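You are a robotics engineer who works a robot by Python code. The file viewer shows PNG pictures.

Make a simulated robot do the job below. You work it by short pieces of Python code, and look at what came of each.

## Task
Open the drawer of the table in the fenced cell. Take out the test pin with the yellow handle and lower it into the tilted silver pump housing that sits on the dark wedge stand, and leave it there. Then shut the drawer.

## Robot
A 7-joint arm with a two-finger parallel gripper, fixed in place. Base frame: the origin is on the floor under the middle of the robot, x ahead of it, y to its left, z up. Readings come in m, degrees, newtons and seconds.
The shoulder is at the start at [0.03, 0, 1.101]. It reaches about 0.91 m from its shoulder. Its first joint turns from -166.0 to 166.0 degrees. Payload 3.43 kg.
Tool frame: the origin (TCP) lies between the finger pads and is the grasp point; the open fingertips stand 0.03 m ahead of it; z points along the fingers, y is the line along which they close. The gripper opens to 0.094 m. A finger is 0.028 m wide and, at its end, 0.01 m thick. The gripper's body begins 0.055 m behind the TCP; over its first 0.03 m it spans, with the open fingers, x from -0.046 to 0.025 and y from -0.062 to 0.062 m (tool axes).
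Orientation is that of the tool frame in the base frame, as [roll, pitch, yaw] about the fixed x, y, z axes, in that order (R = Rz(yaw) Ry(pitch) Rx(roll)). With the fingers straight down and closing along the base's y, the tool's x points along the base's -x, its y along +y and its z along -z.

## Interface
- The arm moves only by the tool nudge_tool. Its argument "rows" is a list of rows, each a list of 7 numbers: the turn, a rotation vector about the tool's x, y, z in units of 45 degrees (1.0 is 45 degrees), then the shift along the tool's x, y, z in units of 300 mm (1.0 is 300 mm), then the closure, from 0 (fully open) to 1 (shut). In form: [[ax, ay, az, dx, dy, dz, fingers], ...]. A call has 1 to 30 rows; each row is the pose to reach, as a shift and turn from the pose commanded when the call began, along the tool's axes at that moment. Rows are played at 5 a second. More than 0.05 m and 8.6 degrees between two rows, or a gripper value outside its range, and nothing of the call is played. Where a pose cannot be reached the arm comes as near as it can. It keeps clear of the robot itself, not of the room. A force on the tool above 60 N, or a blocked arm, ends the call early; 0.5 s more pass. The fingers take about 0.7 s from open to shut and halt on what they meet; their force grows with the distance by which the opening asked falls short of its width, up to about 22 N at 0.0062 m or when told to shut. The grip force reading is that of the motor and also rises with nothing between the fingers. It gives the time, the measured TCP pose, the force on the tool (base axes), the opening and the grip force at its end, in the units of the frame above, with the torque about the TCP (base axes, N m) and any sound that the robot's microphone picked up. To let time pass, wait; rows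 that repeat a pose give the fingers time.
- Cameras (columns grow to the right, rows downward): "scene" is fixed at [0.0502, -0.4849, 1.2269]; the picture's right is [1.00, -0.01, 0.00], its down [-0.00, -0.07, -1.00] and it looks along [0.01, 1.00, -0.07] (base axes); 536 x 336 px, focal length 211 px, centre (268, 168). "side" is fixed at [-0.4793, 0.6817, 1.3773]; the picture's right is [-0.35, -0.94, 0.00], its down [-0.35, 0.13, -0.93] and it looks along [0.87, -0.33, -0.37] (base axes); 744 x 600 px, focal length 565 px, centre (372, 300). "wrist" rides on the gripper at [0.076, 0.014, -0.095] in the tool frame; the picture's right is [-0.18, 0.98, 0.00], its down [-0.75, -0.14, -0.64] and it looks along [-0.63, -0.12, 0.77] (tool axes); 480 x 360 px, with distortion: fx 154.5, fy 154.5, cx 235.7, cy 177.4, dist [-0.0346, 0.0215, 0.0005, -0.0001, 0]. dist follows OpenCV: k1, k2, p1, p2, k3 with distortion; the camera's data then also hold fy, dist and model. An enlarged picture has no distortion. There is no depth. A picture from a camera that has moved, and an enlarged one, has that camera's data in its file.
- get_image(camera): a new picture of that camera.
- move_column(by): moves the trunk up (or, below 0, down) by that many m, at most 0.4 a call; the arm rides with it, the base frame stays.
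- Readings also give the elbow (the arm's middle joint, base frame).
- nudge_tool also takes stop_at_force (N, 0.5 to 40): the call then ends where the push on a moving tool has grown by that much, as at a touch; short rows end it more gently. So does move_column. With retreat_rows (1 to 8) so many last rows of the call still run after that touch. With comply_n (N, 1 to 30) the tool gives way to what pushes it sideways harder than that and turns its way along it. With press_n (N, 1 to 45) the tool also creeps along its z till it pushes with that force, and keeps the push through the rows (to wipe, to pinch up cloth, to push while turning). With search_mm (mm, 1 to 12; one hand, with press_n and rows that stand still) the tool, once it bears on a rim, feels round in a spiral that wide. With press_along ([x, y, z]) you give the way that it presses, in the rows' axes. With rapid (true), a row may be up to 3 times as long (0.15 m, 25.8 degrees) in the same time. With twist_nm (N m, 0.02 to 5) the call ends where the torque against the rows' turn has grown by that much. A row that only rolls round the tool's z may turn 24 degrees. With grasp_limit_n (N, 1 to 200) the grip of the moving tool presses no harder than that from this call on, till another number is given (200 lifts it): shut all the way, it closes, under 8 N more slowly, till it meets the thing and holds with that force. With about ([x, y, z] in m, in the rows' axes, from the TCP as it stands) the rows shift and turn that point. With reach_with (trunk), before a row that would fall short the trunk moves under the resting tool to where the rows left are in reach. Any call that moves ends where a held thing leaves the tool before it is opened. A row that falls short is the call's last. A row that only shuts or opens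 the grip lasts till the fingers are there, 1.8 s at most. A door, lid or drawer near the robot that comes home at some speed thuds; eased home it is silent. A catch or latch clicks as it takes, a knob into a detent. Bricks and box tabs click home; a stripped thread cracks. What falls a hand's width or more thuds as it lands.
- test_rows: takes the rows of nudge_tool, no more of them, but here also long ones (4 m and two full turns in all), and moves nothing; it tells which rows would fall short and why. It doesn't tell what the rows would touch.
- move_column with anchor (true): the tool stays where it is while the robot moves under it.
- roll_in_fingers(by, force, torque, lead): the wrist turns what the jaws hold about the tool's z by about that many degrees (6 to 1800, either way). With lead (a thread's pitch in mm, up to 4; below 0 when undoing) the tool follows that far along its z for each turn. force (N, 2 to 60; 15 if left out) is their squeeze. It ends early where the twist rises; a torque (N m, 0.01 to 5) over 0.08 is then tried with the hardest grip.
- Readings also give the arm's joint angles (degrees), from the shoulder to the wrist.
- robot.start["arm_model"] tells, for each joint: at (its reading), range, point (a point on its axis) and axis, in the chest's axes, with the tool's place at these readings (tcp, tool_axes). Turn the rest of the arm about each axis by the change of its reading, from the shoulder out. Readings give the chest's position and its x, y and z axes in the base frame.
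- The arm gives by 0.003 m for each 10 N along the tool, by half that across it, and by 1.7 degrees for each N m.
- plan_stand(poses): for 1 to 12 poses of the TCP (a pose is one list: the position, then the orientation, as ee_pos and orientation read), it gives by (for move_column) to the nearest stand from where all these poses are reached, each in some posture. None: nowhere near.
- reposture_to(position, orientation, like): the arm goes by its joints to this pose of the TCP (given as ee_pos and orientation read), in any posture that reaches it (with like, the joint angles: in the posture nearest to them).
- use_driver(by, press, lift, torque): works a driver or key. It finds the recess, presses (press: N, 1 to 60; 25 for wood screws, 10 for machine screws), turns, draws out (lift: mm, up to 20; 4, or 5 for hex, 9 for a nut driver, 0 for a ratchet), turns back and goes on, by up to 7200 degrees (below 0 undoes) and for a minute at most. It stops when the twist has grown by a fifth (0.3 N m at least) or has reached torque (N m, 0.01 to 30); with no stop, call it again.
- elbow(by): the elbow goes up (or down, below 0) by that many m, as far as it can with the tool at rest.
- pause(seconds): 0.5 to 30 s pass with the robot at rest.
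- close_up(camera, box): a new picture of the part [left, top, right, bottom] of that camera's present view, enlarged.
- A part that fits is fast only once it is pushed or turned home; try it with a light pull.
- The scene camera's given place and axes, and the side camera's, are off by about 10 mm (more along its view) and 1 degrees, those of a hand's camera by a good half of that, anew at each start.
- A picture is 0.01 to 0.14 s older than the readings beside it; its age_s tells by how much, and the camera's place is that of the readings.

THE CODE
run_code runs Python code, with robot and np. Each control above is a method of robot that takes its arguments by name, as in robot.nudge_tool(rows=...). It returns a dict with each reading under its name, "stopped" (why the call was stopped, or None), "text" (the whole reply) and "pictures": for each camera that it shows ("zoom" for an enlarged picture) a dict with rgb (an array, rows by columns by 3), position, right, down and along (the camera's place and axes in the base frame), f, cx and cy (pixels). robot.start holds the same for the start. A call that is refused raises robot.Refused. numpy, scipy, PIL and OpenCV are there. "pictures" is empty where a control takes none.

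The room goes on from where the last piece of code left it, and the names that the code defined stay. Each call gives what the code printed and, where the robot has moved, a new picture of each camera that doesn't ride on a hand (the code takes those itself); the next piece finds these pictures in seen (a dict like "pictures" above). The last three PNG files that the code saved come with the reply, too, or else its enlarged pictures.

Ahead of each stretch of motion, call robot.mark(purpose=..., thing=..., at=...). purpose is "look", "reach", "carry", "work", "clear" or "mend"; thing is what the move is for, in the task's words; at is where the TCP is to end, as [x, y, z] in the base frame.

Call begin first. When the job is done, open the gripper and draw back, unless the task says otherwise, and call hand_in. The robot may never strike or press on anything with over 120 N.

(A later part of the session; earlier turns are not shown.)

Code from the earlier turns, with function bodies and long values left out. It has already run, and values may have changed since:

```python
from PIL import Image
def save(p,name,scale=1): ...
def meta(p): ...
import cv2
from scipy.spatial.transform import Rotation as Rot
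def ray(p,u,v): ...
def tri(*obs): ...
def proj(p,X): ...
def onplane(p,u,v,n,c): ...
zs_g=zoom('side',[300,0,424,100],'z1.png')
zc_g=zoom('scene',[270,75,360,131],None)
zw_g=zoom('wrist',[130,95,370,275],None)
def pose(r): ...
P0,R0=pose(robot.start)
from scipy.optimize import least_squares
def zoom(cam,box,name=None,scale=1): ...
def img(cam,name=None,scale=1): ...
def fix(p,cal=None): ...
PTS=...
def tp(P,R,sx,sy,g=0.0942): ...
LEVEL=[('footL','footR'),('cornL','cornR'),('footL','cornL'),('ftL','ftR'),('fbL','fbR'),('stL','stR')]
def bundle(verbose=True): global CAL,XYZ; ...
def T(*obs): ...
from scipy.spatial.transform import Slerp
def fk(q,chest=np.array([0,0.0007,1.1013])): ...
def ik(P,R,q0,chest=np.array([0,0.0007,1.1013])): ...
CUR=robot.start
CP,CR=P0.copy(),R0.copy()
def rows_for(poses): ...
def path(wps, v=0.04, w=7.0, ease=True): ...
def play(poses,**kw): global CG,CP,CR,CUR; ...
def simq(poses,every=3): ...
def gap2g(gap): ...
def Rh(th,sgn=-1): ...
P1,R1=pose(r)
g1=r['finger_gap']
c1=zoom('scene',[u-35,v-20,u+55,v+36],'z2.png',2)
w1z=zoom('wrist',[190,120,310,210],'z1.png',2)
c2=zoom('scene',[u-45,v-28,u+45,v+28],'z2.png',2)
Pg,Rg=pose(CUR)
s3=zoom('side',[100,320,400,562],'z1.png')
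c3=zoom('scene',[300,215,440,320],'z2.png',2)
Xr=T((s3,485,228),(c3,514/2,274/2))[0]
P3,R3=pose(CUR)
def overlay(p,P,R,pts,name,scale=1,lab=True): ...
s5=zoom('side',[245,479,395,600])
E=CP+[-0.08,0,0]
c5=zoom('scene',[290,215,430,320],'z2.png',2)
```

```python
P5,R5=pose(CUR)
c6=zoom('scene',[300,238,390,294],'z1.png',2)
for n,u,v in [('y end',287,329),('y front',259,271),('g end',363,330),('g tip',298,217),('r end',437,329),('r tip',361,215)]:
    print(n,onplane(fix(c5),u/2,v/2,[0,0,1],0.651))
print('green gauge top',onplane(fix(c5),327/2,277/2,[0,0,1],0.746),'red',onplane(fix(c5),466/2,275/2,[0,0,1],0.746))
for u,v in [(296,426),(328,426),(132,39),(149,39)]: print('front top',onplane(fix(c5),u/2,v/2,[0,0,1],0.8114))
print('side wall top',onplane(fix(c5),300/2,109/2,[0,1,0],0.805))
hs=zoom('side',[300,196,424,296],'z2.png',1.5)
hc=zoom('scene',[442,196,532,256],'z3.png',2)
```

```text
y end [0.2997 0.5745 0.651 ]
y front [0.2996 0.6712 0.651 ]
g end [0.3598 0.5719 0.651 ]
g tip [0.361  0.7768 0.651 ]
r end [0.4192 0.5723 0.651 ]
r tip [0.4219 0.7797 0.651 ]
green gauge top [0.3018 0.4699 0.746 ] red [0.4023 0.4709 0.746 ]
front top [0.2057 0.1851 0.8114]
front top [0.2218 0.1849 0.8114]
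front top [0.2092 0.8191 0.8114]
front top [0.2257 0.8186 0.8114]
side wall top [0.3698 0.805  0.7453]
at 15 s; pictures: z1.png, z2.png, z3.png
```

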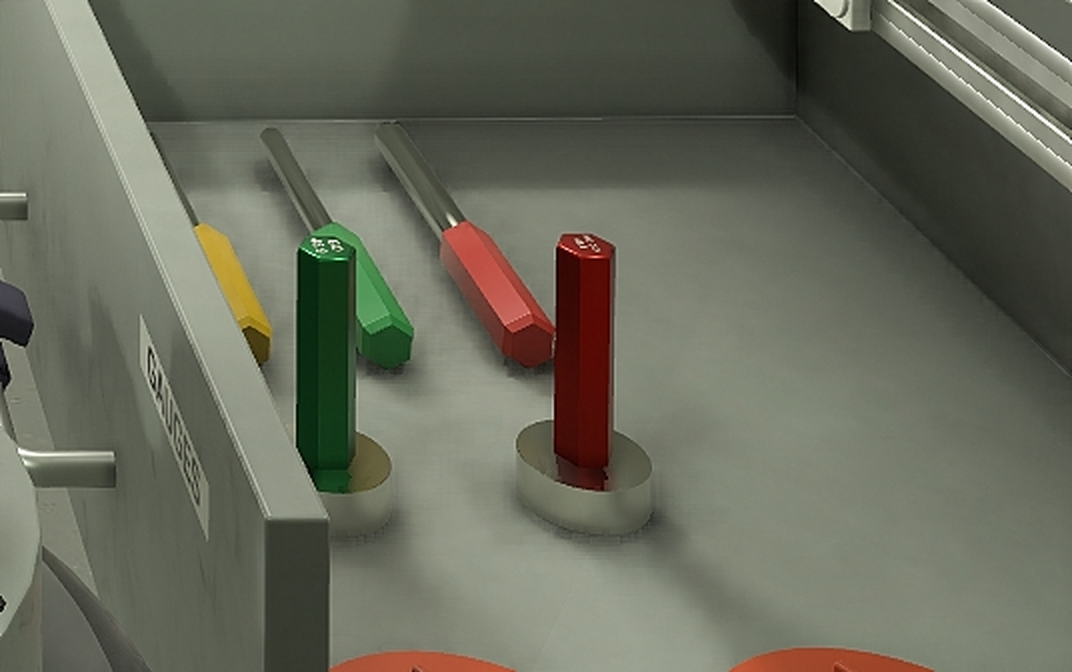

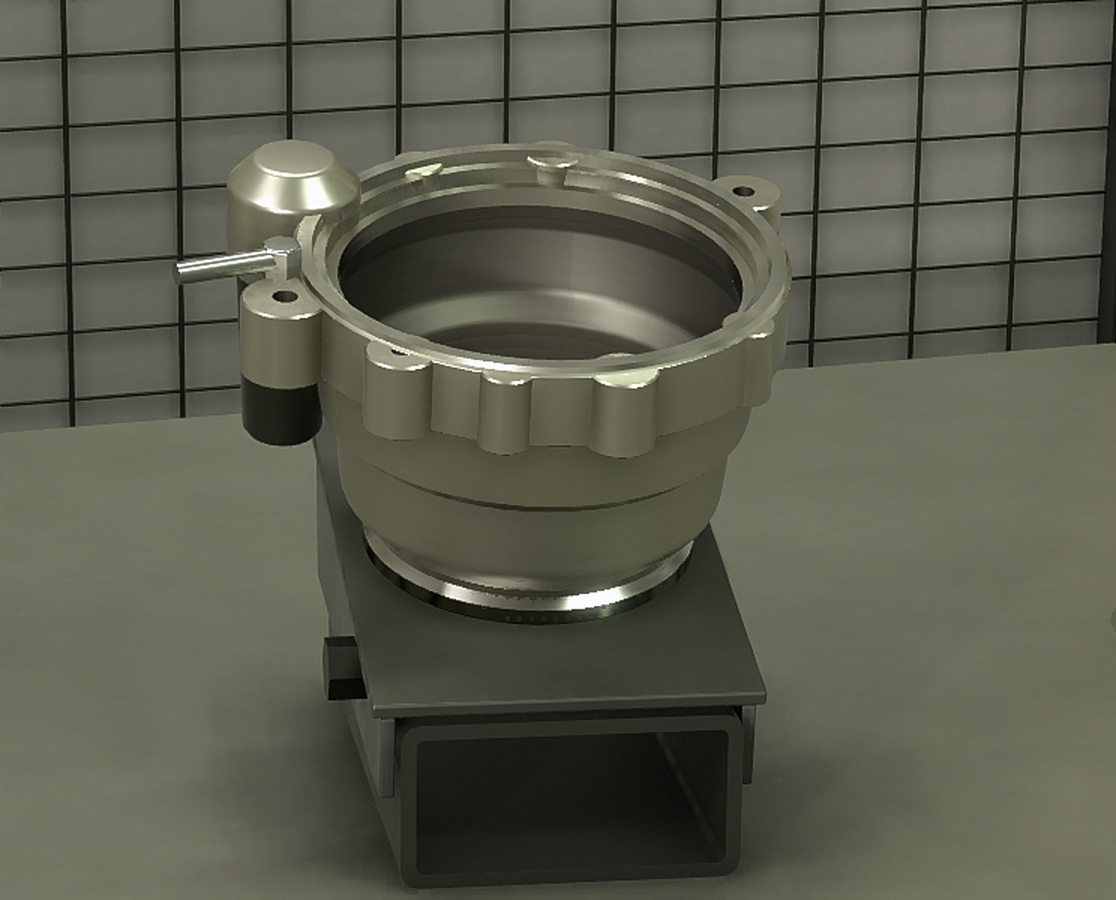

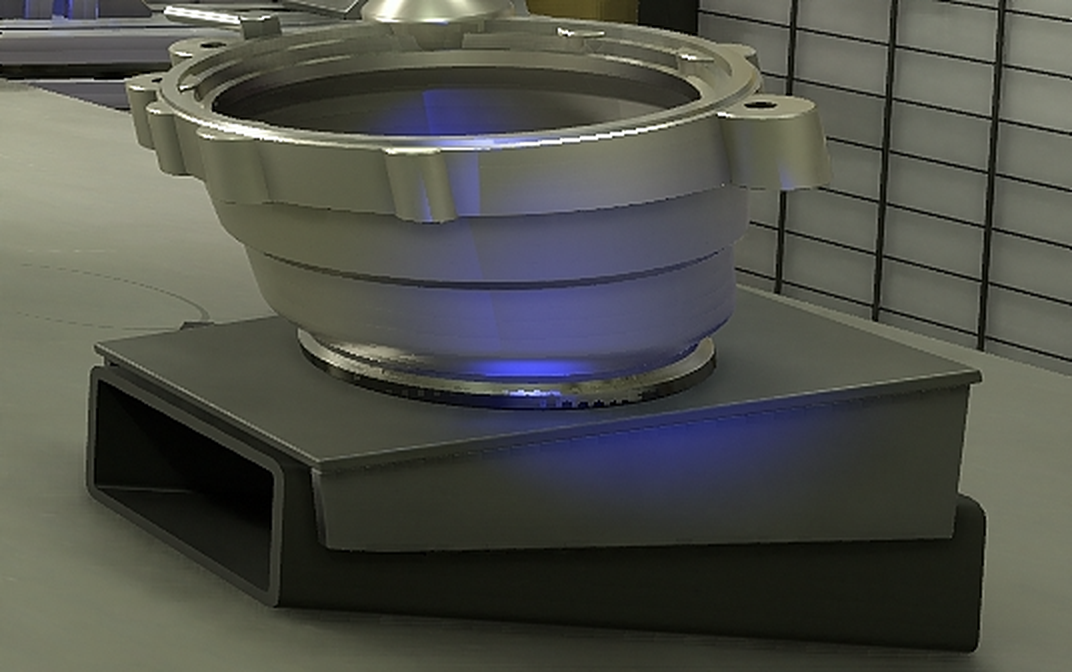

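```python
FL=T((hs,372/1.5,708/1.5),(hc,95/2,346/2));FR=T((hs,765/1.5,694/1.5),(hc,322/2,464/2));print(FL,FR)
a=onplane(fix(hc),279/2,606/2,[0,0,1],0.9);b=onplane(fix(hc),975/2,652/2,[0,0,1],0.9);print(a,b,np.degrees(np.arctan2(*(b-a)[[1,0]])))
dirw=(b-a)/np.linalg.norm(b-a);nw=np.array([-dirw[1],dirw[0],0])
BR=onplane(fix(hc),979/2,372/2,nw,nw@FR[0]);print(BR,np.degrees(np.arcsin((BR-FR[0])[2]/np.linalg.norm(BR-FR[0]))),np.linalg.norm(BR-FR[0]))
print('holes',T((hs,742/1.5,190/1.5),(hc,761/2,104/2)),T((hs,285/1.5,296/1.5),(hc,213/2,44/2)))
def circ(c,n,r,k=360):
    n=n/np.linalg.norm(n);a=np.cross(n,[0,1,0]);a/=np.linalg.norm(a);b=np.cross(n,a);t=np.linspace(0,2*np.pi,k)
    return c+r*(np.outer(np.cos(t),a)+np.outer(np.sin(t),b))
def projN(p,X): return np.array([proj(p,x) for x in X])
def pdist(poly,q):
    a,b=poly[:-1],poly[1:];t=np.clip(((q-a)*(b-a)).sum(1)/((b-a)**2).sum(1),0,1);return np.linalg.norm(a+t[:,None]*(b-a)-q,axis=1).min()
obs=[(hs,np.array([(300,262),(792,262),(545,377),(545,146),(440,365),(670,362),(700,176),(380,176),(345,325)])/1.5),(hc,np.array([(157,92),(760,75),(470,151),(300,146),(640,132),(300,35),(600,23),(690,38)])/2)]
def f(x):
    C=circ(x[:3],np.array([x[3],x[4],1]),x[5],120);r=[]
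    for p,q in obs:
        pl=projN(fix(p),C);r+=[pdist(pl,k) for k in q]
    return r
s=least_squares(f,[0.76,0.24,1.05,-0.15,0.03,0.07]);print(s.x,np.round(s.fun,1))
nh=np.array([s.x[3],s.x[4],1]);nh/=np.linalg.norm(nh);Ch=s.x[:3];print(nh,np.degrees(np.arccos(nh[2])))
```

```text
(array([0.706 , 0.3023, 0.9469]), [0.0001, 0.0001]) (array([0.6862, 0.2007, 0.9469]), [0.0003, 0.0003])
[0.6838 0.2096 0.9   ] [0.8508 0.1767 0.9   ] -11.153369133547812
[0.8393 0.1705 0.9833] 13.11510769076732 0.16025887335871766
holes (array([0.7783, 0.1742, 1.0587]), [0.0001, 0.0001]) (array([0.7499, 0.312 , 1.0464]), [0.0005, 0.0005])
[ 0.7537  0.239   1.0502 -0.2314  0.0566  0.0655] [1.3 1.2 0.5 0.5 1.4 3.2 0.8 3.6 1.2 1.6 1.  1.8 1.4 1.1 1.9 2.4 1.1]
[-0.2251  0.055   0.9728] 13.399272139208573
at 15 s; pictures: none, as the robot has not moved
```

```python
def boxpts(lo,hi,st=0.008):
    g=[np.linspace(a,b,max(2,int((b-a)/st)+1)) for a,b in zip(lo,hi)];return np.array(np.meshgrid(*g)).reshape(3,-1).T
def hand(gap):
    h=gap/2
    return {'fing':np.vstack([boxpts([-.015,h,-.002],[.015,h+.011,.03]),boxpts([-.015,-h-.011,-.002],[.015,-h,.03]),boxpts([-.015,h,-.055],[.015,h+.018,0]),boxpts([-.015,-h-.018,-.055],[.015,-h,0])]),
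     'body':np.vstack([boxpts([-.027,-.056,-.11],[.027,.056,-.055],.012),boxpts([-.047,-.022,-.1],[-.025,.022,-.055],.012)]),
     'app':np.vstack([boxpts([-.1,-.015,-.15],[-.03,.03,-.11],.012),boxpts([-.085,.02,-.175],[-.015,.074,-.09],.012)]),
     'cam':boxpts([.06,-.005,-.125],[.105,.035,-.08],.012),'wrist':boxpts([-.045,-.045,-.25],[.045,.045,-.11],.015)}
def obst(op):
    return {'front':([.507-op,.185,.631],[.524-op,.815,.812]),'bar':([.462-op,.395,.692],[.475-op,.605,.705]),'table':([.488,-.03,.83],[1.2,1.05,.9]),
     'floor':([.52-op,.19,.63],[.94-op,.81,.64]),'gg':([.590-op,.458,.64],[.614-op,.482,.747]),'rg':([.690-op,.458,.64],[.714-op,.482,.747]),
     'gpin':([.649-op,.57,.64],[.671-op,.78,.662]),'wallL':([.52-op,.805,.64],[.94-op,.815,.746])}
def clear(poses,op=0.3,extra={}):
    best={}
    for i,(P,R,g) in enumerate(poses):
        for hn,pts in hand(max(0.094*(1-g),0.02)).items():
            X=P+pts@R.T
            for on,(lo,hi) in {**obst(op),**extra}.items():
                d=np.linalg.norm(np.maximum(0,np.maximum(np.array(lo)-X,X-np.array(hi))),axis=1).min()
                if on not in best or d<best[on][0]: best[on]=(round(float(d),4),hn,i)
    return best
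def Rgr(al,be): return Rot.from_euler('y',be,degrees=True).as_matrix()@Rot.from_euler('x',al,degrees=True).as_matrix()@Rh(90)
RG=Rgr(5,6);print(RG)
PIN=np.array([0.2997,0.612,0.651]);GP=PIN-0.024*RG[:,2]
HOV=GP-0.12*RG[:,2]
go=gap2g(0.038)
ps=[(CP,CR,gap2g(0.034))]
CG=gap2g(0.034)
ps+=path([(CP-0.04*CR[:,2]+[0,0,0.003],Rh(27),go),([0.135,0.525,0.83],Rh(50),gap2g(0.05)),([0.225,0.565,0.885],Rgr(2,-14),gap2g(0.05)),([0.305,0.592,0.86],Rgr(4,2),gap2g(0.05)),(HOV,RG,gap2g(0.05))])
print(len(ps),HOV);print(clear(ps[1:]));print(clear([(GP,RG,go)]))
simq(ps+[(GP,RG,go)])
print(robot.test_rows(rows=rows_for(ps+[(GP,RG,go)]))['text'])
```

```text
[[-0.0091 -0.9945 -0.1041]
 [-0.9962  0.      0.0872]
 [-0.0867  0.1045 -0.9907]]
16 [0.3147 0.5994 0.7937]
{'front': (0.0218, 'fing', 0), 'bar': (0.0086, 'fing', 0), 'table': (0.1059, 'body', 14), 'floor': (0.0664, 'fing', 0), 'gg': (0.1048, 'fing', 0), 'rg': (0.1141, 'fing', 14), 'gpin': (0.0969, 'fing', 14), 'wallL': (0.1886, 'fing', 14)}
{'front': (0.0141, 'app', 0), 'bar': (0.0818, 'body', 0), 'table': (0.1163, 'wrist', 0), 'floor': (0.0006, 'fing', 0), 'gg': (0.0163, 'cam', 0), 'rg': (0.0764, 'cam', 0), 'gpin': (0.0127, 'fing', 0), 'wallL': (0.1142, 'app', 0)}
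0 [0.158 0.497 0.704] [-102.   85.   -7.   79.  -69.   63.   70.] 0.0 elb [-0.04  0.36  1.1 ] wr [-0.03  0.5   0.79]
3 [0.122 0.5   0.748] [-102.   74.   -3.   87.  -67.   60.   67.] 0.0 elb [-0.04  0.35  1.16] wr [-0.05  0.5   0.86]
6 [0.138 0.528 0.837] [-88.  57.   5.  93. -60.  50.  49.] 0.0 elb [0.04 0.33 1.27] wr [0.01 0.53 1.  ]
9 [0.208 0.559 0.883] [-66.  53.  19.  86. -47.  47.  21.] 0.0 elb [0.15 0.29 1.29] wr [0.15 0.55 1.08]
12 [0.303 0.591 0.863] [-49.  68.  33.  62. -34.  56.  -8.] 0.0 elb [0.24 0.28 1.21] wr [0.31 0.58 1.07]
15 [0.315 0.599 0.794] [-48.  79.  35.  50. -32.  56. -15.] 0.0 elb [0.25 0.29 1.14] wr [0.34 0.58 1.  ]
16 [0.302 0.61  0.675] [-55.  98.  35.  28. -33.  57. -21.] 0.0 elb [0.21 0.31 1.02] wr [0.32 0.59 0.88]
every row is in reach
at 15 s; pictures: scene, side
```

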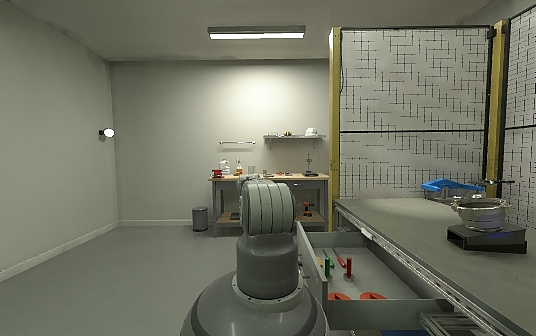

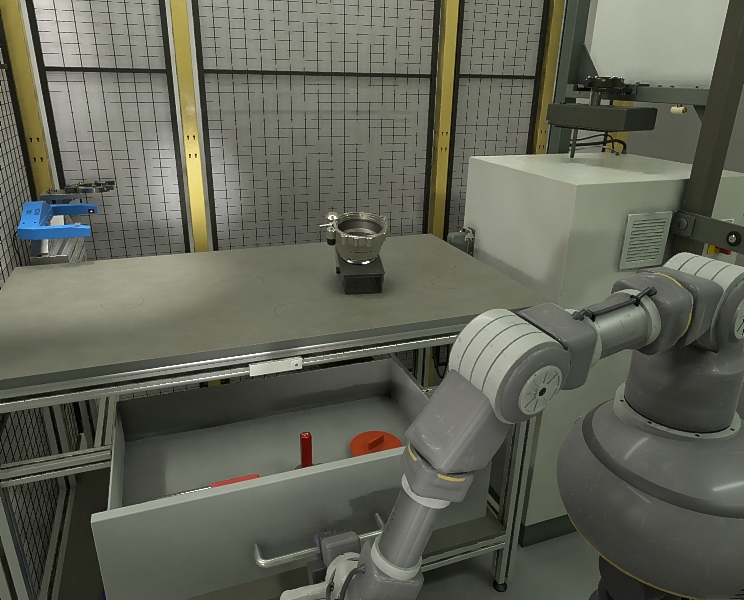

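```python
robot.mark(purpose='clear',thing='drawer handle',at=list(CP))
r=play(ps[:1])
robot.mark(purpose='reach',thing='test pin with the yellow handle',at=list(GP))
HOV=GP-0.09*RG[:,2]
ps=path([(CP-0.04*CR[:,2]+[0,0,0.003],Rh(27),go),([0.135,0.525,0.83],Rh(50),gap2g(0.045)),([0.225,0.565,0.885],Rgr(2,-14),gap2g(0.045)),([0.305,0.592,0.86],Rgr(4,2),gap2g(0.045)),(HOV,RG,gap2g(0.045))])
r=play(ps)
P6,R6=pose(r);g6=r['finger_gap']
w6=img('wrist','w1.png',2)
w6z=zoom('wrist',[130,60,350,225],'z1.png',2)
c7=zoom('scene',[290,215,420,296],'z2.png',2)
```

```text
clock: 16.1
ee_pos: [0.1564, 0.4993, 0.7045]
orientation: [-114.9, -0.2, -90.0]
ft_force: [0.2, -0.3, 1.2]
mean force: [1.41, 0.31, 1.33]
wrist_torque: [0.01, 0.02, -0.05]
finger_gap: 0.0341
grip_force: 0.0
joint angles: [-101.9, 84.6, -7.2, 78.4, -68.6, 63.0, 69.3]
elbow: [-0.0408, 0.3564, 1.1005]
joints allow a turn about the tool's z of: [160.0, -240.0]
trunk travel left (down, up): [-0.111, 0.479]
chest position: [-0.0003, 0.0008, 1.1013]
chest axes: [[1.0, 0.0001, 0.0], [-0.0001, 1.0, -0.0003], [0.0, 0.0003, 1.0]]
clock: 19.7
ee_pos: [0.3122, 0.6032, 0.7633]
orientation: [174.0, 5.0, -90.5]
ft_force: [-0.5, -0.2, -0.7]
wrist_torque: [0.02, -0.02, 0.01]
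finger_gap: 0.0446
grip_force: 0.1
joint angles: [-50.4, 82.5, 32.4, 47.1, -30.1, 54.9, -16.6]
elbow: [0.2474, 0.2961, 1.1199]
joints allow a turn about the tool's z of: [210.0, -160.0]
trunk travel left (down, up): [-0.111, 0.479]
chest position: [-0.0001, 0.0008, 1.1013]
chest axes: [[1.0, 0.0, -0.0002], [0.0, 1.0, -0.0003], [0.0002, 0.0003, 1.0]]
at 20 s; pictures: scene, side, w1.png, z1.png, z2.png
```

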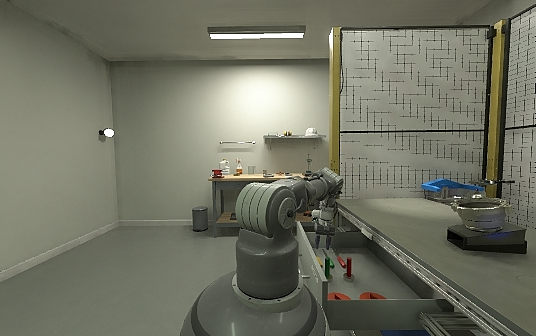

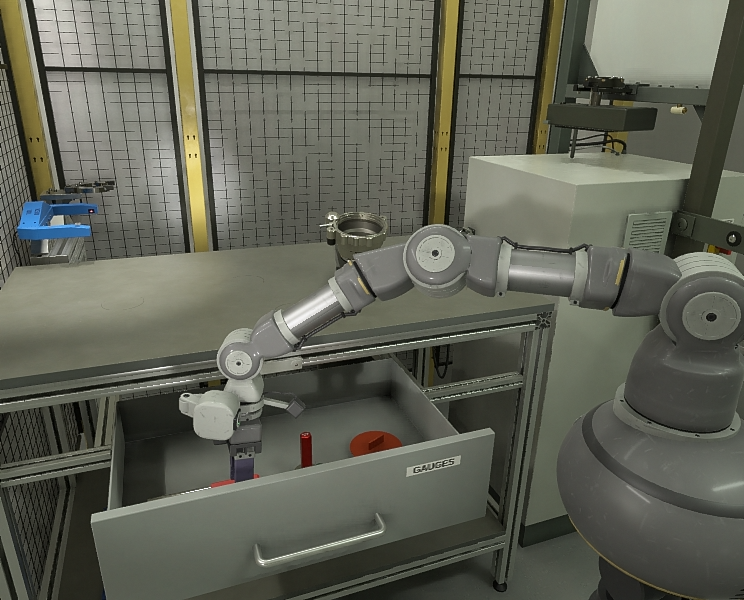

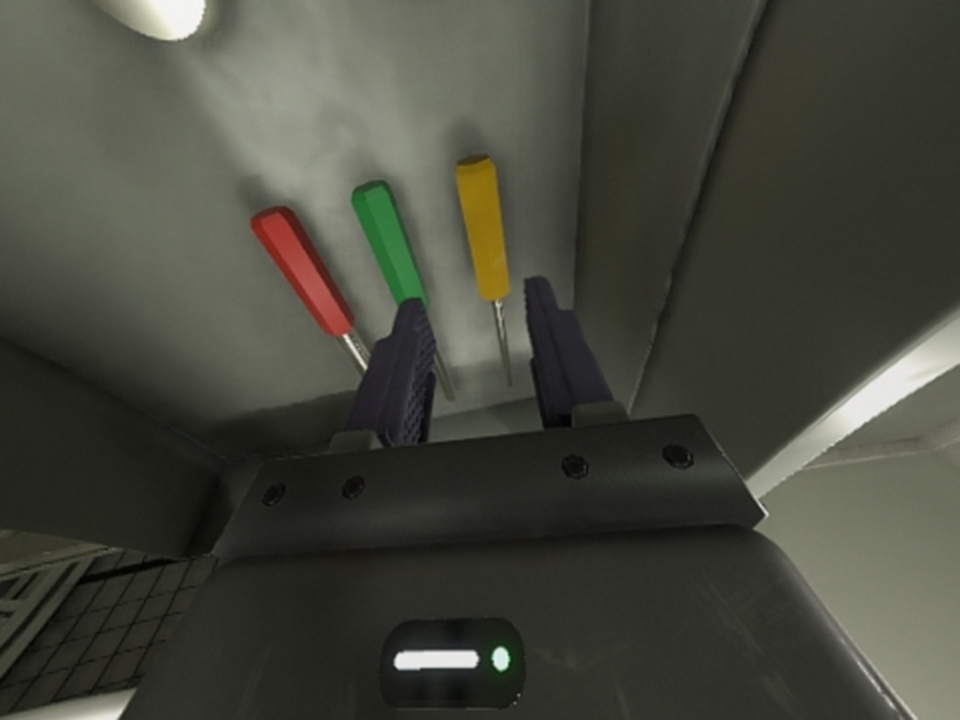

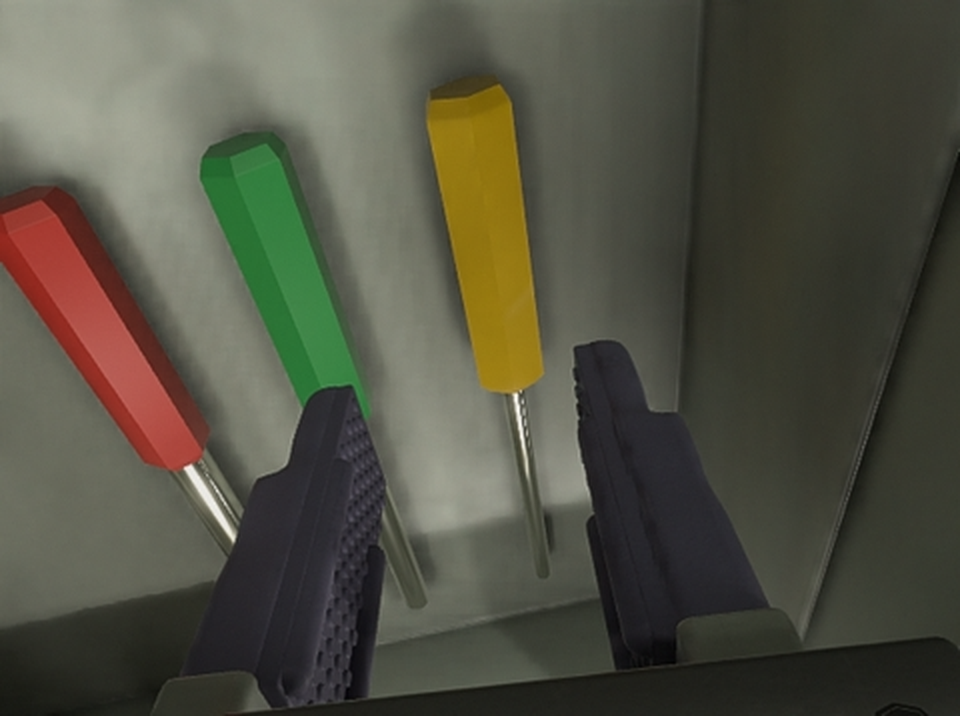

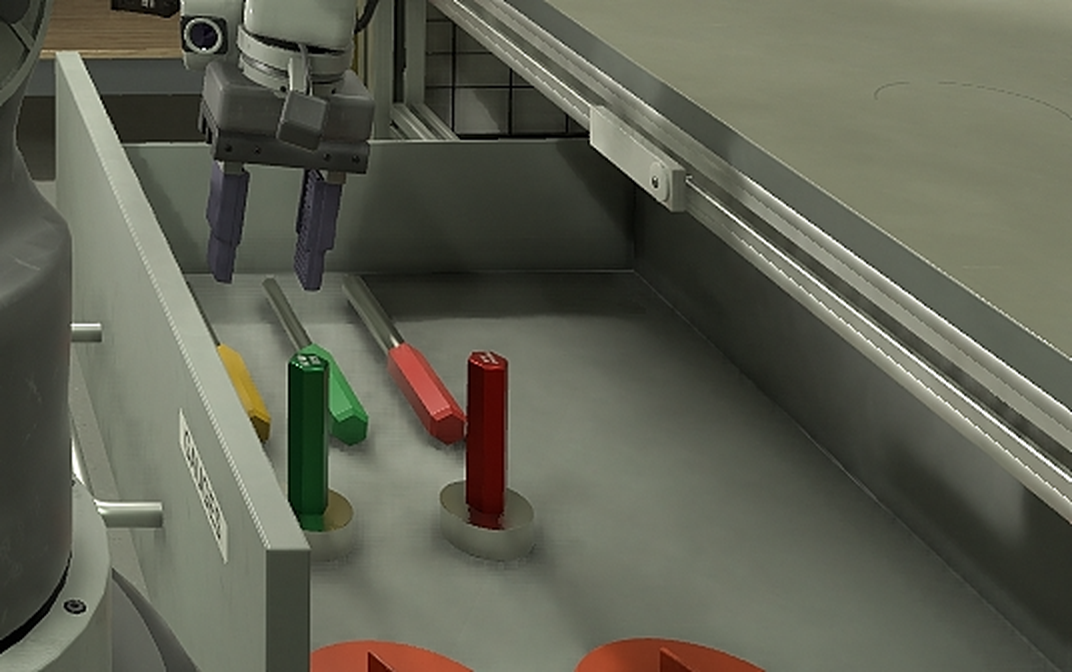

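```python
def tp(P,R,sx,sy,g=0.0942): return P+R@np.array([sx*.0146,sy*g/2,.03])
KNOWN=[(tp(P0,R0,-1,-1),zs_g,573,542),(tp(P0,R0,1,-1),zs_g,627,545),(tp(P0,R0,1,1),zs_g,165,539),
(tp(P0,R0,-1,-1),zc_g,249,271.5),(tp(P0,R0,1,-1),zc_g,207,272.5),(tp(P0,R0,-1,1),zc_g,221,294.5),(tp(P0,R0,1,1),zc_g,183,294.5),
(tp(P0,R0,-1,-1),zw_g,132,160.5),(tp(P0,R0,1,-1),zw_g,112.5,116.5),(tp(P0,R0,-1,1),zw_g,318.5,131),(tp(P0,R0,1,1),zw_g,320.5,79.5),
(tp(P1,R1,1,-1,g1),c1,515/2,191/2),(tp(P1,R1,1,1,g1),c1,460/2,296/2),(tp(P1,R1,-1,1,g1),c1,435/2,262/2),
(tp(P6,R6,1,1,g6),c7,231/2,282/2),(tp(P6,R6,1,-1,g6),c7,304/2,289/2)]
PTS['footL']=PTS['footL'][:3]+[(w1z,446/2,374/2),(c1,638/2,224/2)]
PTS['gend']=[(w6z,240/2,142/2),(c6,387/2,347/2)];PTS['rend']=[(w6z,24/2,199/2),(c6,528/2,345/2)]
PTS['gtip']=[(w6z,418/2,603/2),(c6,270/2,134/2)];PTS['yend']=[(w6z,467/2,87/2),(c6,247/2,346/2)]
PTS['gtop']=[(w6z,229/2,177/2),(c6,388/2,313/2)];PTS['ytop']=[(w6z,471/2,122/2),(c6,247/2,315/2)]
PTS['FL']=[(hs,372/1.5,708/1.5),(hc,95/2,346/2)];PTS['FR']=[(hs,765/1.5,694/1.5),(hc,322/2,464/2)]
PTS['h1']=[(hs,742/1.5,190/1.5),(hc,761/2,104/2)];PTS['h2']=[(hs,285/1.5,296/1.5),(hc,213/2,44/2)]
LEVEL+=[('gend','rend'),('gend','yend'),('FL','FR')]
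bundle()
zc=XYZ['yend'][2]
for n,u,v in [('end',467,87),('L0',428,125),('R0',512,112),('L1',479,378),('R1',543,370),('shaft0',514,390),('tip',543,574),('sL',510,430),('sR',529,428)]:
    print(n,onplane(fix(w6z),u/2,v/2,[0,0,1],zc))
print('floor/front line',onplane(fix(w6z),690/2,200/2,[0,0,1],0.64))
```

```text
cost 26.597651294495442 102
side [ 0.2095  0.5303 -1.2593] [-0.0009 -0.0004 -0.001 ]
scene [ 0.6951 -0.9048  0.5945] [-0.013   0.0056  0.0063]
wrist [-0.6154 -0.4791 -0.0654] [-0.0004 -0.0027  0.0003]
footL [0.5042 0.5993 0.6985] [0.0013 0.0014 0.001 ] [0.0005, 0.0005, 0.0004, 0.0012, 0.0008]
footR [0.5051 0.3986 0.6986] [0.0013 0.0014 0.0011] [0.0003, 0.0002, 0.0, 0.0002]
cornL [0.4694 0.5969 0.6987] [0.0015 0.0015 0.0011] [0.0009, 0.0004, 0.0006, 0.0016]
cornR [0.4678 0.4014 0.6991] [0.0016 0.001  0.0011] [0.0007, 0.0008, 0.001, 0.0008]
ftR [0.5058 0.185  0.8115] [0.002  0.0015 0.0014] [0.0004, 0.0006, 0.0002]
ftL [0.5051 0.8122 0.8117] [0.0021 0.002  0.0015] [0.001, 0.0005, 0.0008]
fbR [0.5055 0.1848 0.6318] [0.002  0.0015 0.0016] [0.0008, 0.0003, 0.0009]
fbL [0.505  0.8127 0.6317] [0.002  0.0021 0.0017] [0.0004, 0.0007, 0.0008]
pivot [0.49   0.4631 0.8472] [0.001  0.0012 0.0009] [0.0001, 0.0011, 0.0008, 0.0009, 0.0002]
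stR [0.6814 0.2076 0.8996] [0.002  0.0019 0.0014] [0.0008, 0.001, 0.0008]
stL [0.6986 0.2957 0.8991] [0.0018 0.0019 0.0013] [0.0003, 0.0005, 0.0005]
gend [0.3523 0.5604 0.6553] [0.0007 0.0011 0.0013] [0.0001, 0.0001]
rend [0.4124 0.561  0.6552] [0.0009 0.0013 0.0013] [0.0, 0.0]
gtip [0.353  0.7608 0.6573] [0.0015 0.0062 0.0041] [0.0004, 0.0004]
yend [0.2922 0.5607 0.6556] [0.0007 0.001  0.0013] [0.0005, 0.0005]
gtop [0.355  0.5643 0.668 ] [0.0008 0.0012 0.0016] [0.0006, 0.0006]
ytop [0.2934 0.5656 0.6669] [0.0007 0.0011 0.0016] [0.0004, 0.0004]
FL [0.7048 0.3023 0.9467] [0.0019 0.0021 0.0013] [0.0001, 0.0001]
FR [0.6853 0.2006 0.9466] [0.0021 0.002  0.0013] [0.0003, 0.0003]
h1 [0.7774 0.1744 1.0583] [0.0025 0.0024 0.0014] [0.0001, 0.0001]
h2 [0.7488 0.3122 1.0462] [0.002  0.0023 0.0013] [0.0004, 0.0004]
end [0.292  0.5607 0.6556]
L0 [0.3037 0.567  0.6556]
R0 [0.2814 0.5688 0.6556]
L1 [0.3037 0.6473 0.6556]
R1 [0.2813 0.6499 0.6556]
shaft0 [0.2924 0.6555 0.6556]
tip [0.2926 0.7611 0.6556]
sL [0.2962 0.6728 0.6556]
sR [0.2891 0.6739 0.6556]
floor/front line [0.2265 0.6099 0.64  ]
at 20 s; pictures: none, as the robot has not moved
```

```python
s7=zoom('side',[170,370,320,491]);c8=zoom('scene',[295,195,385,251])
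overlay(s7,P6,R6,[(x,0.014,z) for x in(0.06,0.105) for z in(-0.125,-0.08)]+[(x,0.06,z) for x in(-0.085,-0.015) for z in(-0.175,-0.09)],'z1.png',1.3)
overlay(c8,P6,R6,[(-0.03,y,z) for y in(0.06,0.074) for z in(-0.15,-0.1)]+[(0.025,0.056,-0.06)],'z2.png',2)
def obst(op):
    return {'front':([.505-op,.185,.631],[.523-op,.815,.812]),'bar':([.461-op,.395,.692],[.475-op,.605,.705]),'table':([.488,-.03,.83],[1.2,1.05,.9]),
     'inner':([.52-op,.19,.64],[.53-op,.81,.747]),
     'floor':([.52-op,.19,.63],[.94-op,.81,.644]),'gg':([.586-op,.456,.64],[.613-op,.482,.75]),'rg':([.688-op,.458,.64],[.714-op,.482,.75]),
     'gpin':([.641-op,.56,.64],[.664-op,.78,.668]),'wallL':([.52-op,.80,.64],[.94-op,.815,.746])}
for al,be,y,d in [(5,6,.602,.024),(3,8,.602,.024),(4,7,.602,.024)]:
    RG=Rgr(al,be);GP=np.array([0.2925,y,0.6555])-d*RG[:,2];print(al,be,clear([(GP,RG,gap2g(0.035))]))
```

```text
5 6 {'front': (0.0079, 'app', 0), 'bar': (0.0769, 'body', 0), 'table': (0.1239, 'wrist', 0), 'inner': (0.0148, 'body', 0), 'floor': (0.0013, 'fing', 0), 'gg': (0.0063, 'cam', 0), 'rg': (0.0793, 'wrist', 0), 'gpin': (0.0125, 'fing', 0), 'wallL': (0.1206, 'app', 0)}
3 8 {'front': (0.0122, 'app', 0), 'bar': (0.0808, 'body', 0), 'table': (0.1146, 'wrist', 0), 'inner': (0.0178, 'body', 0), 'floor': (0.0008, 'fing', 0), 'gg': (0.0099, 'cam', 0), 'rg': (0.0772, 'cam', 0), 'gpin': (0.0115, 'fing', 0), 'wallL': (0.1144, 'app', 0)}
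4 7 {'front': (0.01, 'app', 0), 'bar': (0.0788, 'body', 0), 'table': (0.1193, 'wrist', 0), 'inner': (0.0163, 'body', 0), 'floor': (0.001, 'fing', 0), 'gg': (0.008, 'cam', 0), 'rg': (0.0788, 'cam', 0), 'gpin': (0.012, 'fing', 0), 'wallL': (0.1175, 'app', 0)}
at 20 s; pictures: z1.png, z2.png
```

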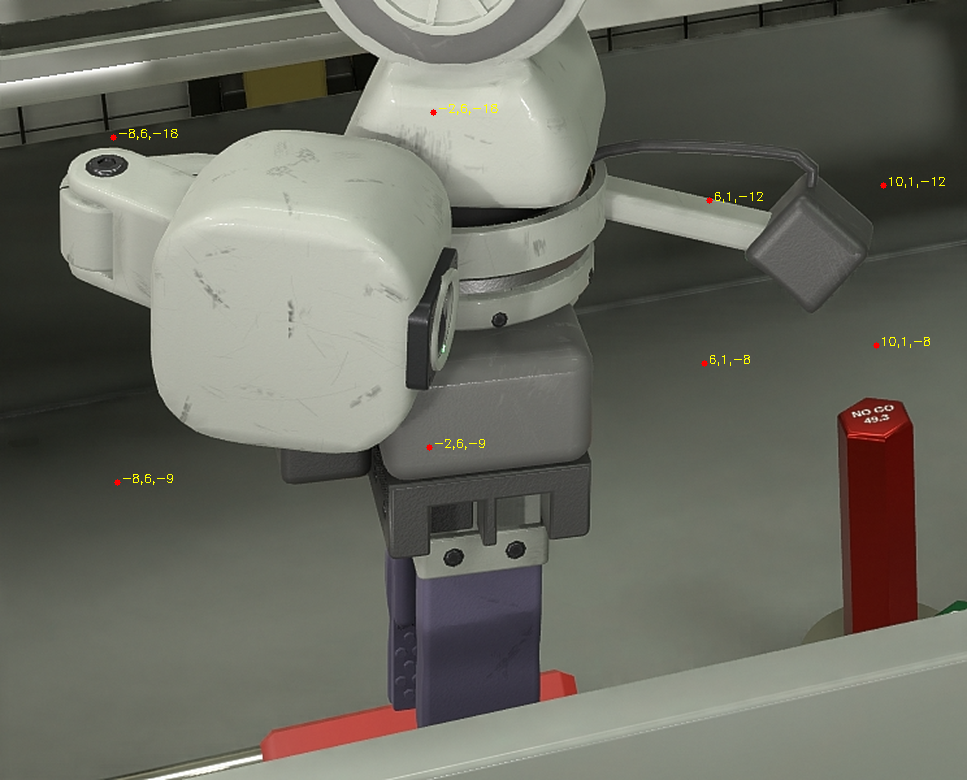

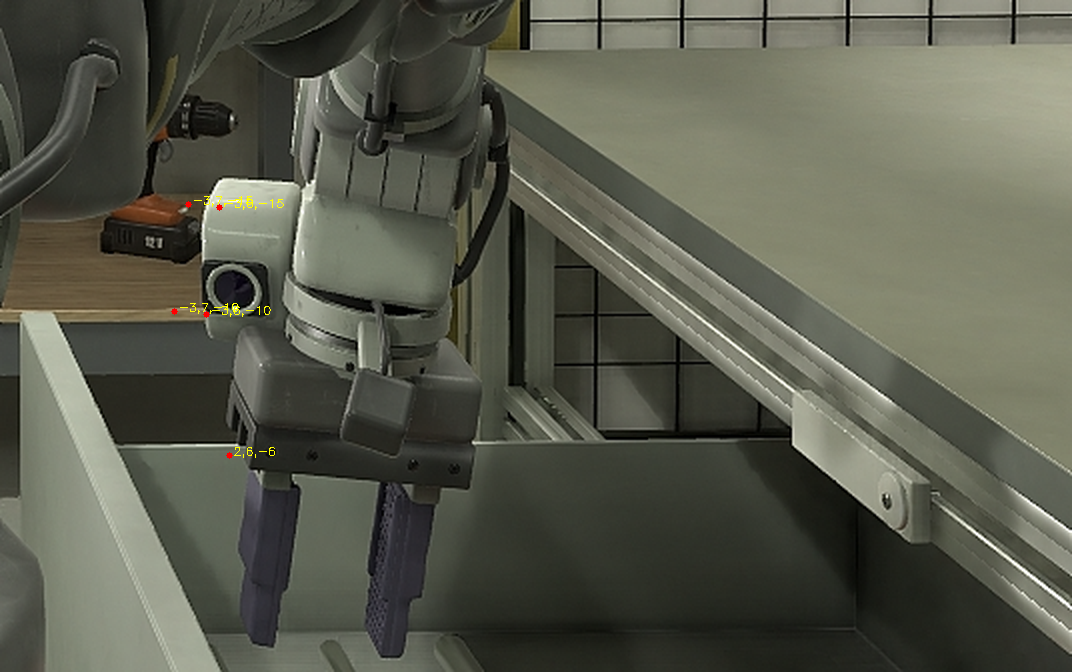

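```python
RG=Rgr(4,4.5);GP=np.array([0.2925,0.602,0.6555])-0.0238*RG[:,2]
robot.mark(purpose='reach',thing='test pin with the yellow handle',at=list(GP))
print('offset',P6-CP,np.degrees(Rot.from_matrix(R6@CR.T).as_rotvec()))
CP,CR=(CP+P6)/2,Slerp([0,1],Rot.from_matrix([CR,R6]))(0.5).as_matrix()
ps=path([(GP-0.04*RG[:,2],RG,gap2g(0.038)),(GP,RG,gap2g(0.038))],v=0.022)
r=play(ps)
w7=zoom('wrist',[170,100,310,205],'z1.png',2)
c9=zoom('scene',[295,230,385,286],'z2.png',2)
```

```text
offset [ 0.0006  0.0011 -0.0006] [ 0.0273 -0.0229  0.022 ]
clock: 21.5
ee_pos: [0.2933, 0.5992, 0.6796]
orientation: [175.1, 4.4, -90.4]
ft_force: [-0.5, 1.1, 0.0]
wrist_torque: [0.02, -0.03, 0.02]
finger_gap: 0.0378
grip_force: 0.0
joint angles: [-54.3, 92.1, 30.1, 40.1, -30.8, 51.2, -16.5]
elbow: [0.2289, 0.3054, 1.0563]
joints allow a turn about the tool's z of: [210.0, -160.0]
trunk travel left (down, up): [-0.111, 0.479]
chest position: [-0.0001, 0.0008, 1.1013]
chest axes: [[1.0, 0.0, -0.0002], [0.0, 1.0, -0.0003], [0.0002, 0.0003, 1.0]]
at 21 s; pictures: scene, side, z1.png, z2.png
```

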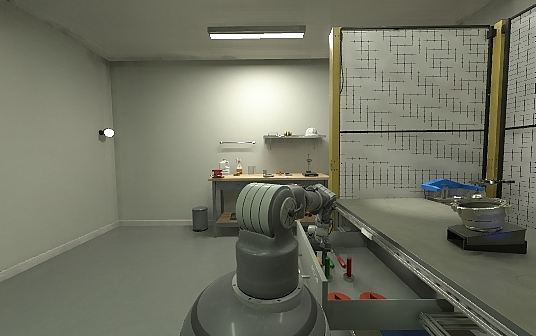

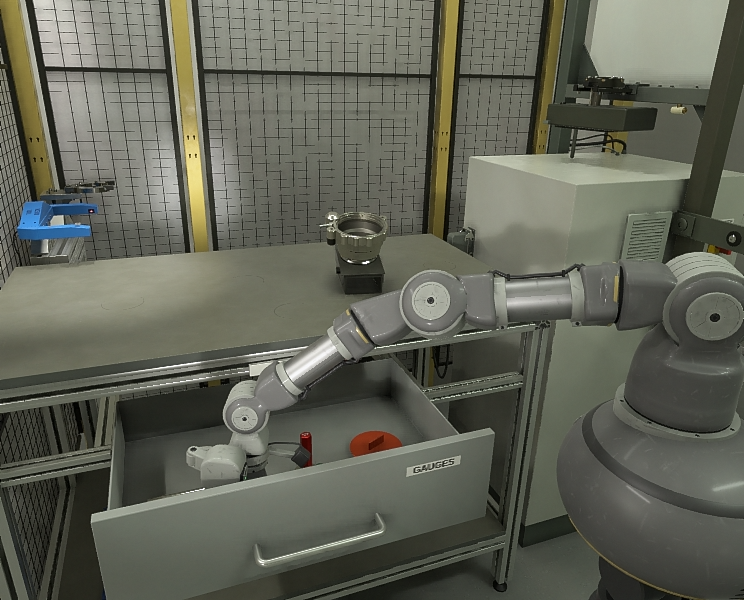

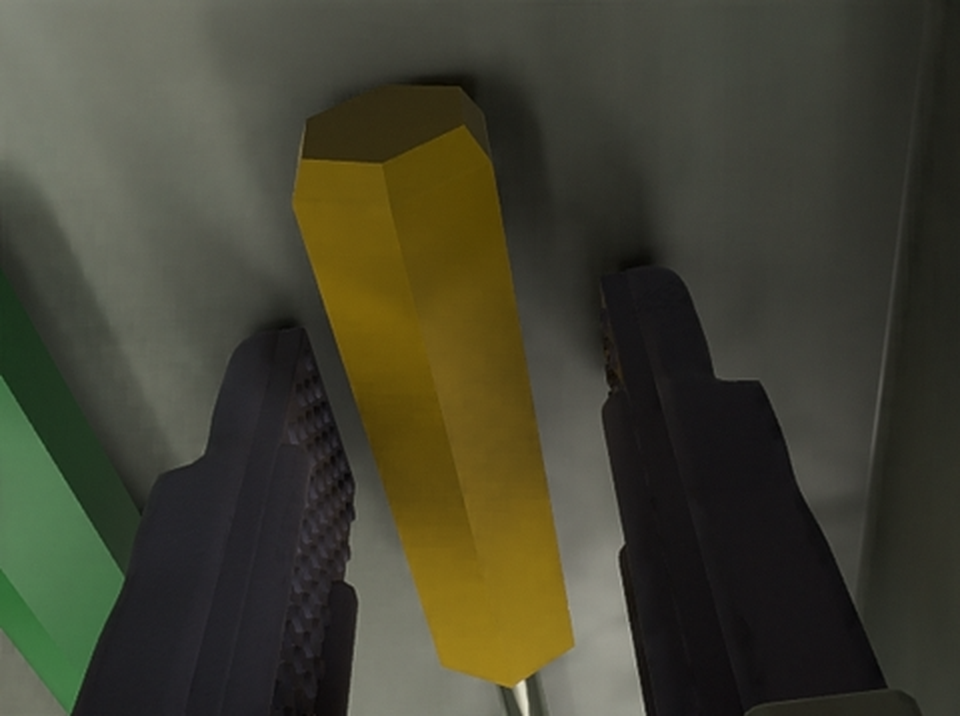

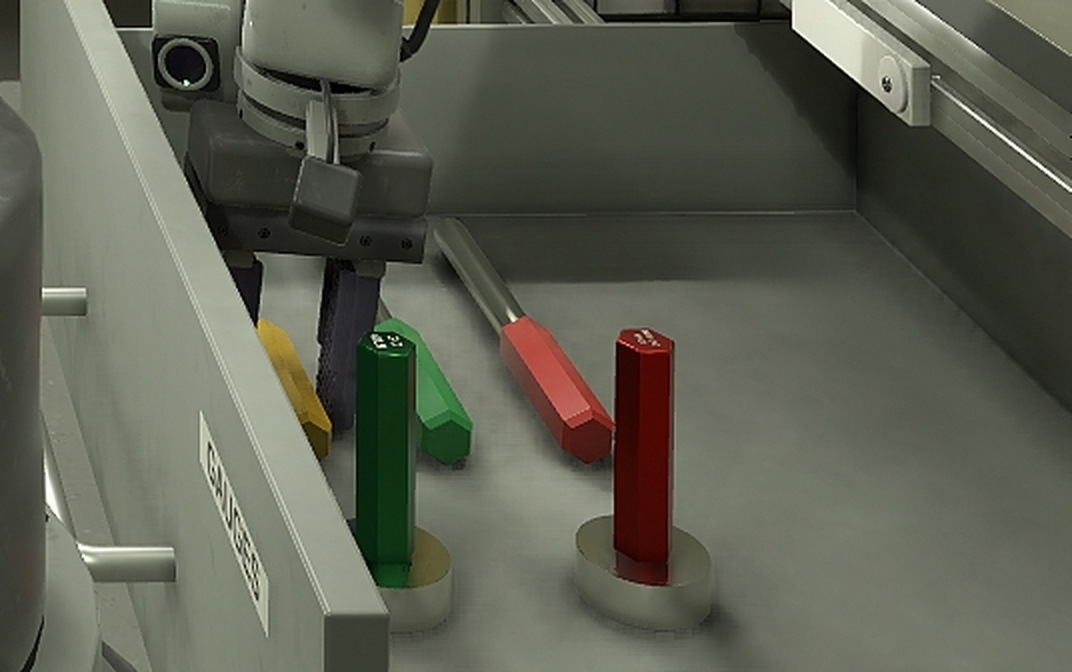

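```python
P7,R7=pose(CUR)
X,e=T((w7,385/2,123/2),(w6z,467/2,87/2),(c6,247/2,346/2));print(X,e,R7.T@(X-P7))
if (R7.T@(X-P7))[2]<0.027:
    r=play([(CP,CR,1.0)])
    w8=zoom('wrist',[160,100,320,220],'z1.png',2)
```

```text
[0.2924 0.56   0.6562] [0.0005, 0.0007, 0.0004] [ 0.0409 -0.0011  0.0203]
clock: 22.2
ee_pos: [0.2934, 0.5989, 0.6792]
orientation: [175.0, 3.9, -90.4]
ft_force: [-0.1, 0.1, -0.1]
mean force: [0.02, -0.08, 0.01]
wrist_torque: [0.01, -0.01, -0.01]
finger_gap: 0.024
grip_force: 22.3
joint angles: [-54.5, 92.4, 30.1, 39.3, -30.8, 52.0, -16.6]
elbow: [0.2228, 0.3065, 1.0557]
joints allow a turn about the tool's z of: [210.0, -160.0]
trunk travel left (down, up): [-0.111, 0.479]
chest position: [-0.0001, 0.0008, 1.1013]
chest axes: [[1.0, 0.0, -0.0002], [0.0, 1.0, -0.0003], [0.0002, 0.0003, 1.0]]
at 22 s; pictures: scene, side, z1.png
```

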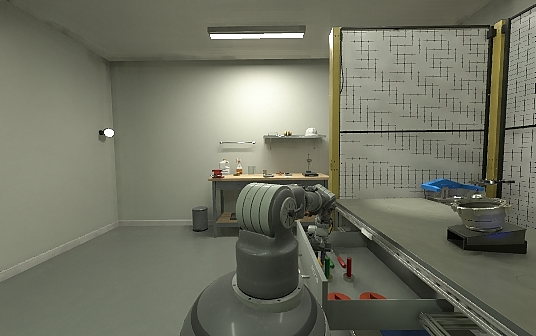

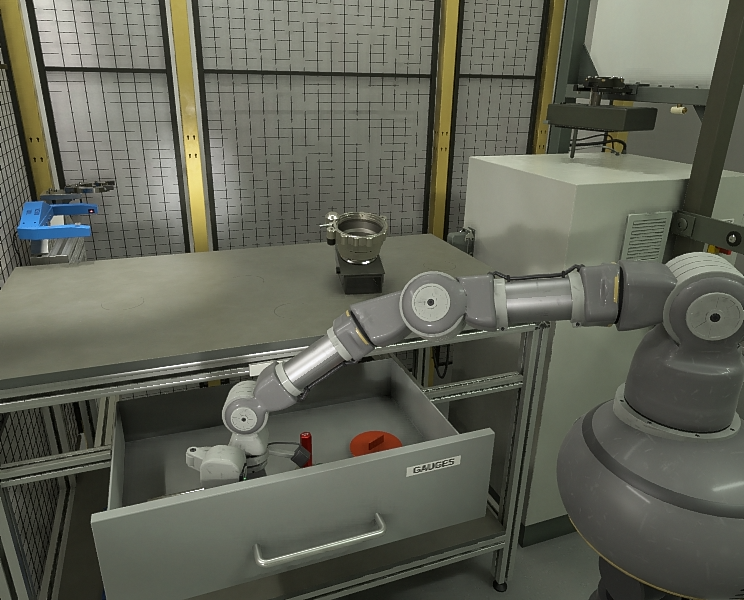

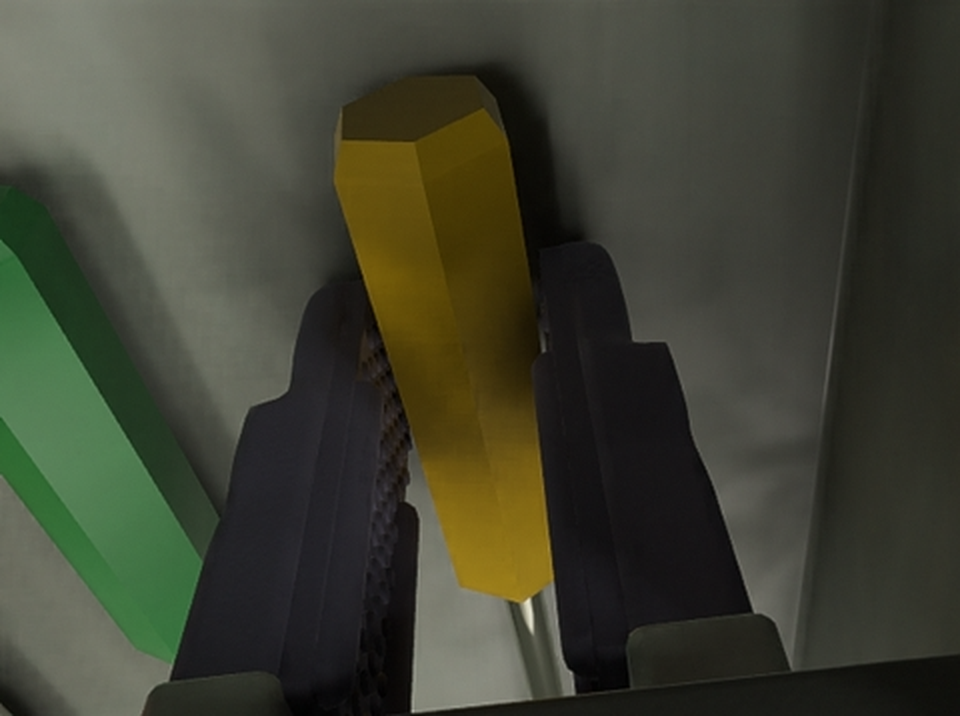

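```python
P8,R8=pose(CUR)
dT=R8.T@np.array([0,1.,0]);dT[1]=0;dT/=np.linalg.norm(dT)
endT=R8.T@(np.array([0.2924,0.560,0.656])-P8);endT[1]=0;tipT=endT+0.2*dT;print(dT,endT,tipT)
def f(x):
    C=circ(x[:3],np.array([x[3],x[4],1]),x[5],120);r=[]
    for p,q in obs:
        pl=projN(fix(p),C);r+=[pdist(pl,k) for k in q]
    return r
s=least_squares(f,[0.7537,0.239,1.05,-0.23,0.05,0.0655]);Ch=s.x[:3];print(s.x)
a=onplane(fix(hc),279/2,606/2,[0,0,1],0.8995);b=onplane(fix(hc),975/2,652/2,[0,0,1],0.8995);e=XYZ['FL']-XYZ['FR']
print(np.degrees(np.arctan2(*(b-a)[[1,0]])),np.degrees(np.arctan2(-e[0],e[1])))
nw=e/np.linalg.norm(e);BR=onplane(fix(hc),979/2,372/2,nw,nw@XYZ['FR']);nh=np.cross(BR-XYZ['FR'],nw);nh/=np.linalg.norm(nh);print(nh,np.degrees(np.arccos(nh[2])))
PC=(BR+XYZ['FL'])/2;print('plate centre',PC,'axis at plate',Ch-nh*((Ch-PC)@nh),(Ch-PC)@nh)
def Rins(psi,n=None):
    n=nh if n is None else n
    h=np.array([np.cos(np.radians(psi)),np.sin(np.radians(psi)),0]);h-=n*(h@n);h/=np.linalg.norm(h)
    zt=np.array([0,0,1.]);zt=zt-dT*(zt@dT);zt/=np.linalg.norm(zt)
    return np.array([-n,h,np.cross(-n,h)]).T@np.array([dT,zt,np.cross(dT,zt)])
LIFT=CP-0.2*CR[:,2]
for psi in(-60,-45,-30,-15,0,15):
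    RI=Rins(psi);PH=Ch+nh*0.03-RI@tipT;sl=Slerp([0,1],Rot.from_matrix([CR,RI]))
    ps=path([(LIFT,CR,1),([0.40,0.54,1.08],sl(0.3).as_matrix(),1),([0.58,0.38,1.25],sl(0.75).as_matrix(),1),(PH,RI,1),(PH-nh*0.12,RI,1)])
    q=np.array(CUR['joint angles'],float);Q=[]
    for P,R,g in ps: q,e=ik(P,R,q);Q.append(np.r_[q,e])
    Q=np.array(Q);print(psi,len(ps),Q[-5].round(0),Q[-1].round(0),np.abs(Q).max(0).round(0),fk(q)[2][[3,5]].round(2).tolist())
```

```text
[-0.9977  0.      0.0684] [0.0404 0.     0.0205] [-0.1591  0.      0.0342]
[ 0.7528  0.2392  1.0498 -0.2304  0.0561  0.0654]
-11.049405990643413 -10.824945680073773
[-0.2221  0.0422  0.9741] 13.06640933064956
plate centre [0.7716 0.2368 0.9647] axis at plate [0.7722 0.2355 0.9649] 0.08718958560174528
-60 28 [-43.  79. -68.  12. -28.  90. -87.  24.] [-42.  87. -63.  12. -32.  89. -77.  31.] [ 64.  90.  68.  60.  43. 115.  88.  54.] [[0.32, 0.22, 1.1], [0.6, 0.42, 1.1]]
-45 28 [-43.  60. -14.  46. -87.  81. -67.   0.] [-41.  72. -14.  41. -87.  81. -59.   0.] [ 60.  90.  33.  60.  87. 115.  84.  33.] [[0.31, 0.23, 1.18], [0.58, 0.4, 1.09]]
-30 29 [ -42.   48.  -10.   70. -103.   70.  -52.    0.] [ -40.   60.  -10.   67. -105.   71.  -43.    0.] [ 61.  90.  32.  70. 105. 111.  78.  15.] [[0.29, 0.21, 1.25], [0.54, 0.36, 1.08]]
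-15 29 [ -40.   40.  -10.   86. -121.   60.  -39.    0.] [ -38.   53.  -10.   83. -125.   64.  -29.    0.] [ 59.  90.  33.  86. 125. 104.  66.   0.] [[0.28, 0.19, 1.29], [0.52, 0.3, 1.08]]
0 30 [ -31.   34.   -4.   95. -145.   54.  -27.    0.] [ -29.   48.   -4.   92. -150.   62.  -19.    0.] [ 57.  90.  32.  95. 150.  94.  62.   0.] [[0.29, 0.14, 1.32], [0.51, 0.24, 1.08]]
15 31 [   1.   35.   35.   98. -164.   50.  -37.   20.] [ -65.   81.  -78.   96. -164.   49.   59.    7.] [ 65.  90.  78. 100. 164.  86.  60.  26.] [[0.22, 0.31, 1.15], [0.52, 0.18, 1.08]]
at 22 s; pictures: none, as the robot has not moved
```

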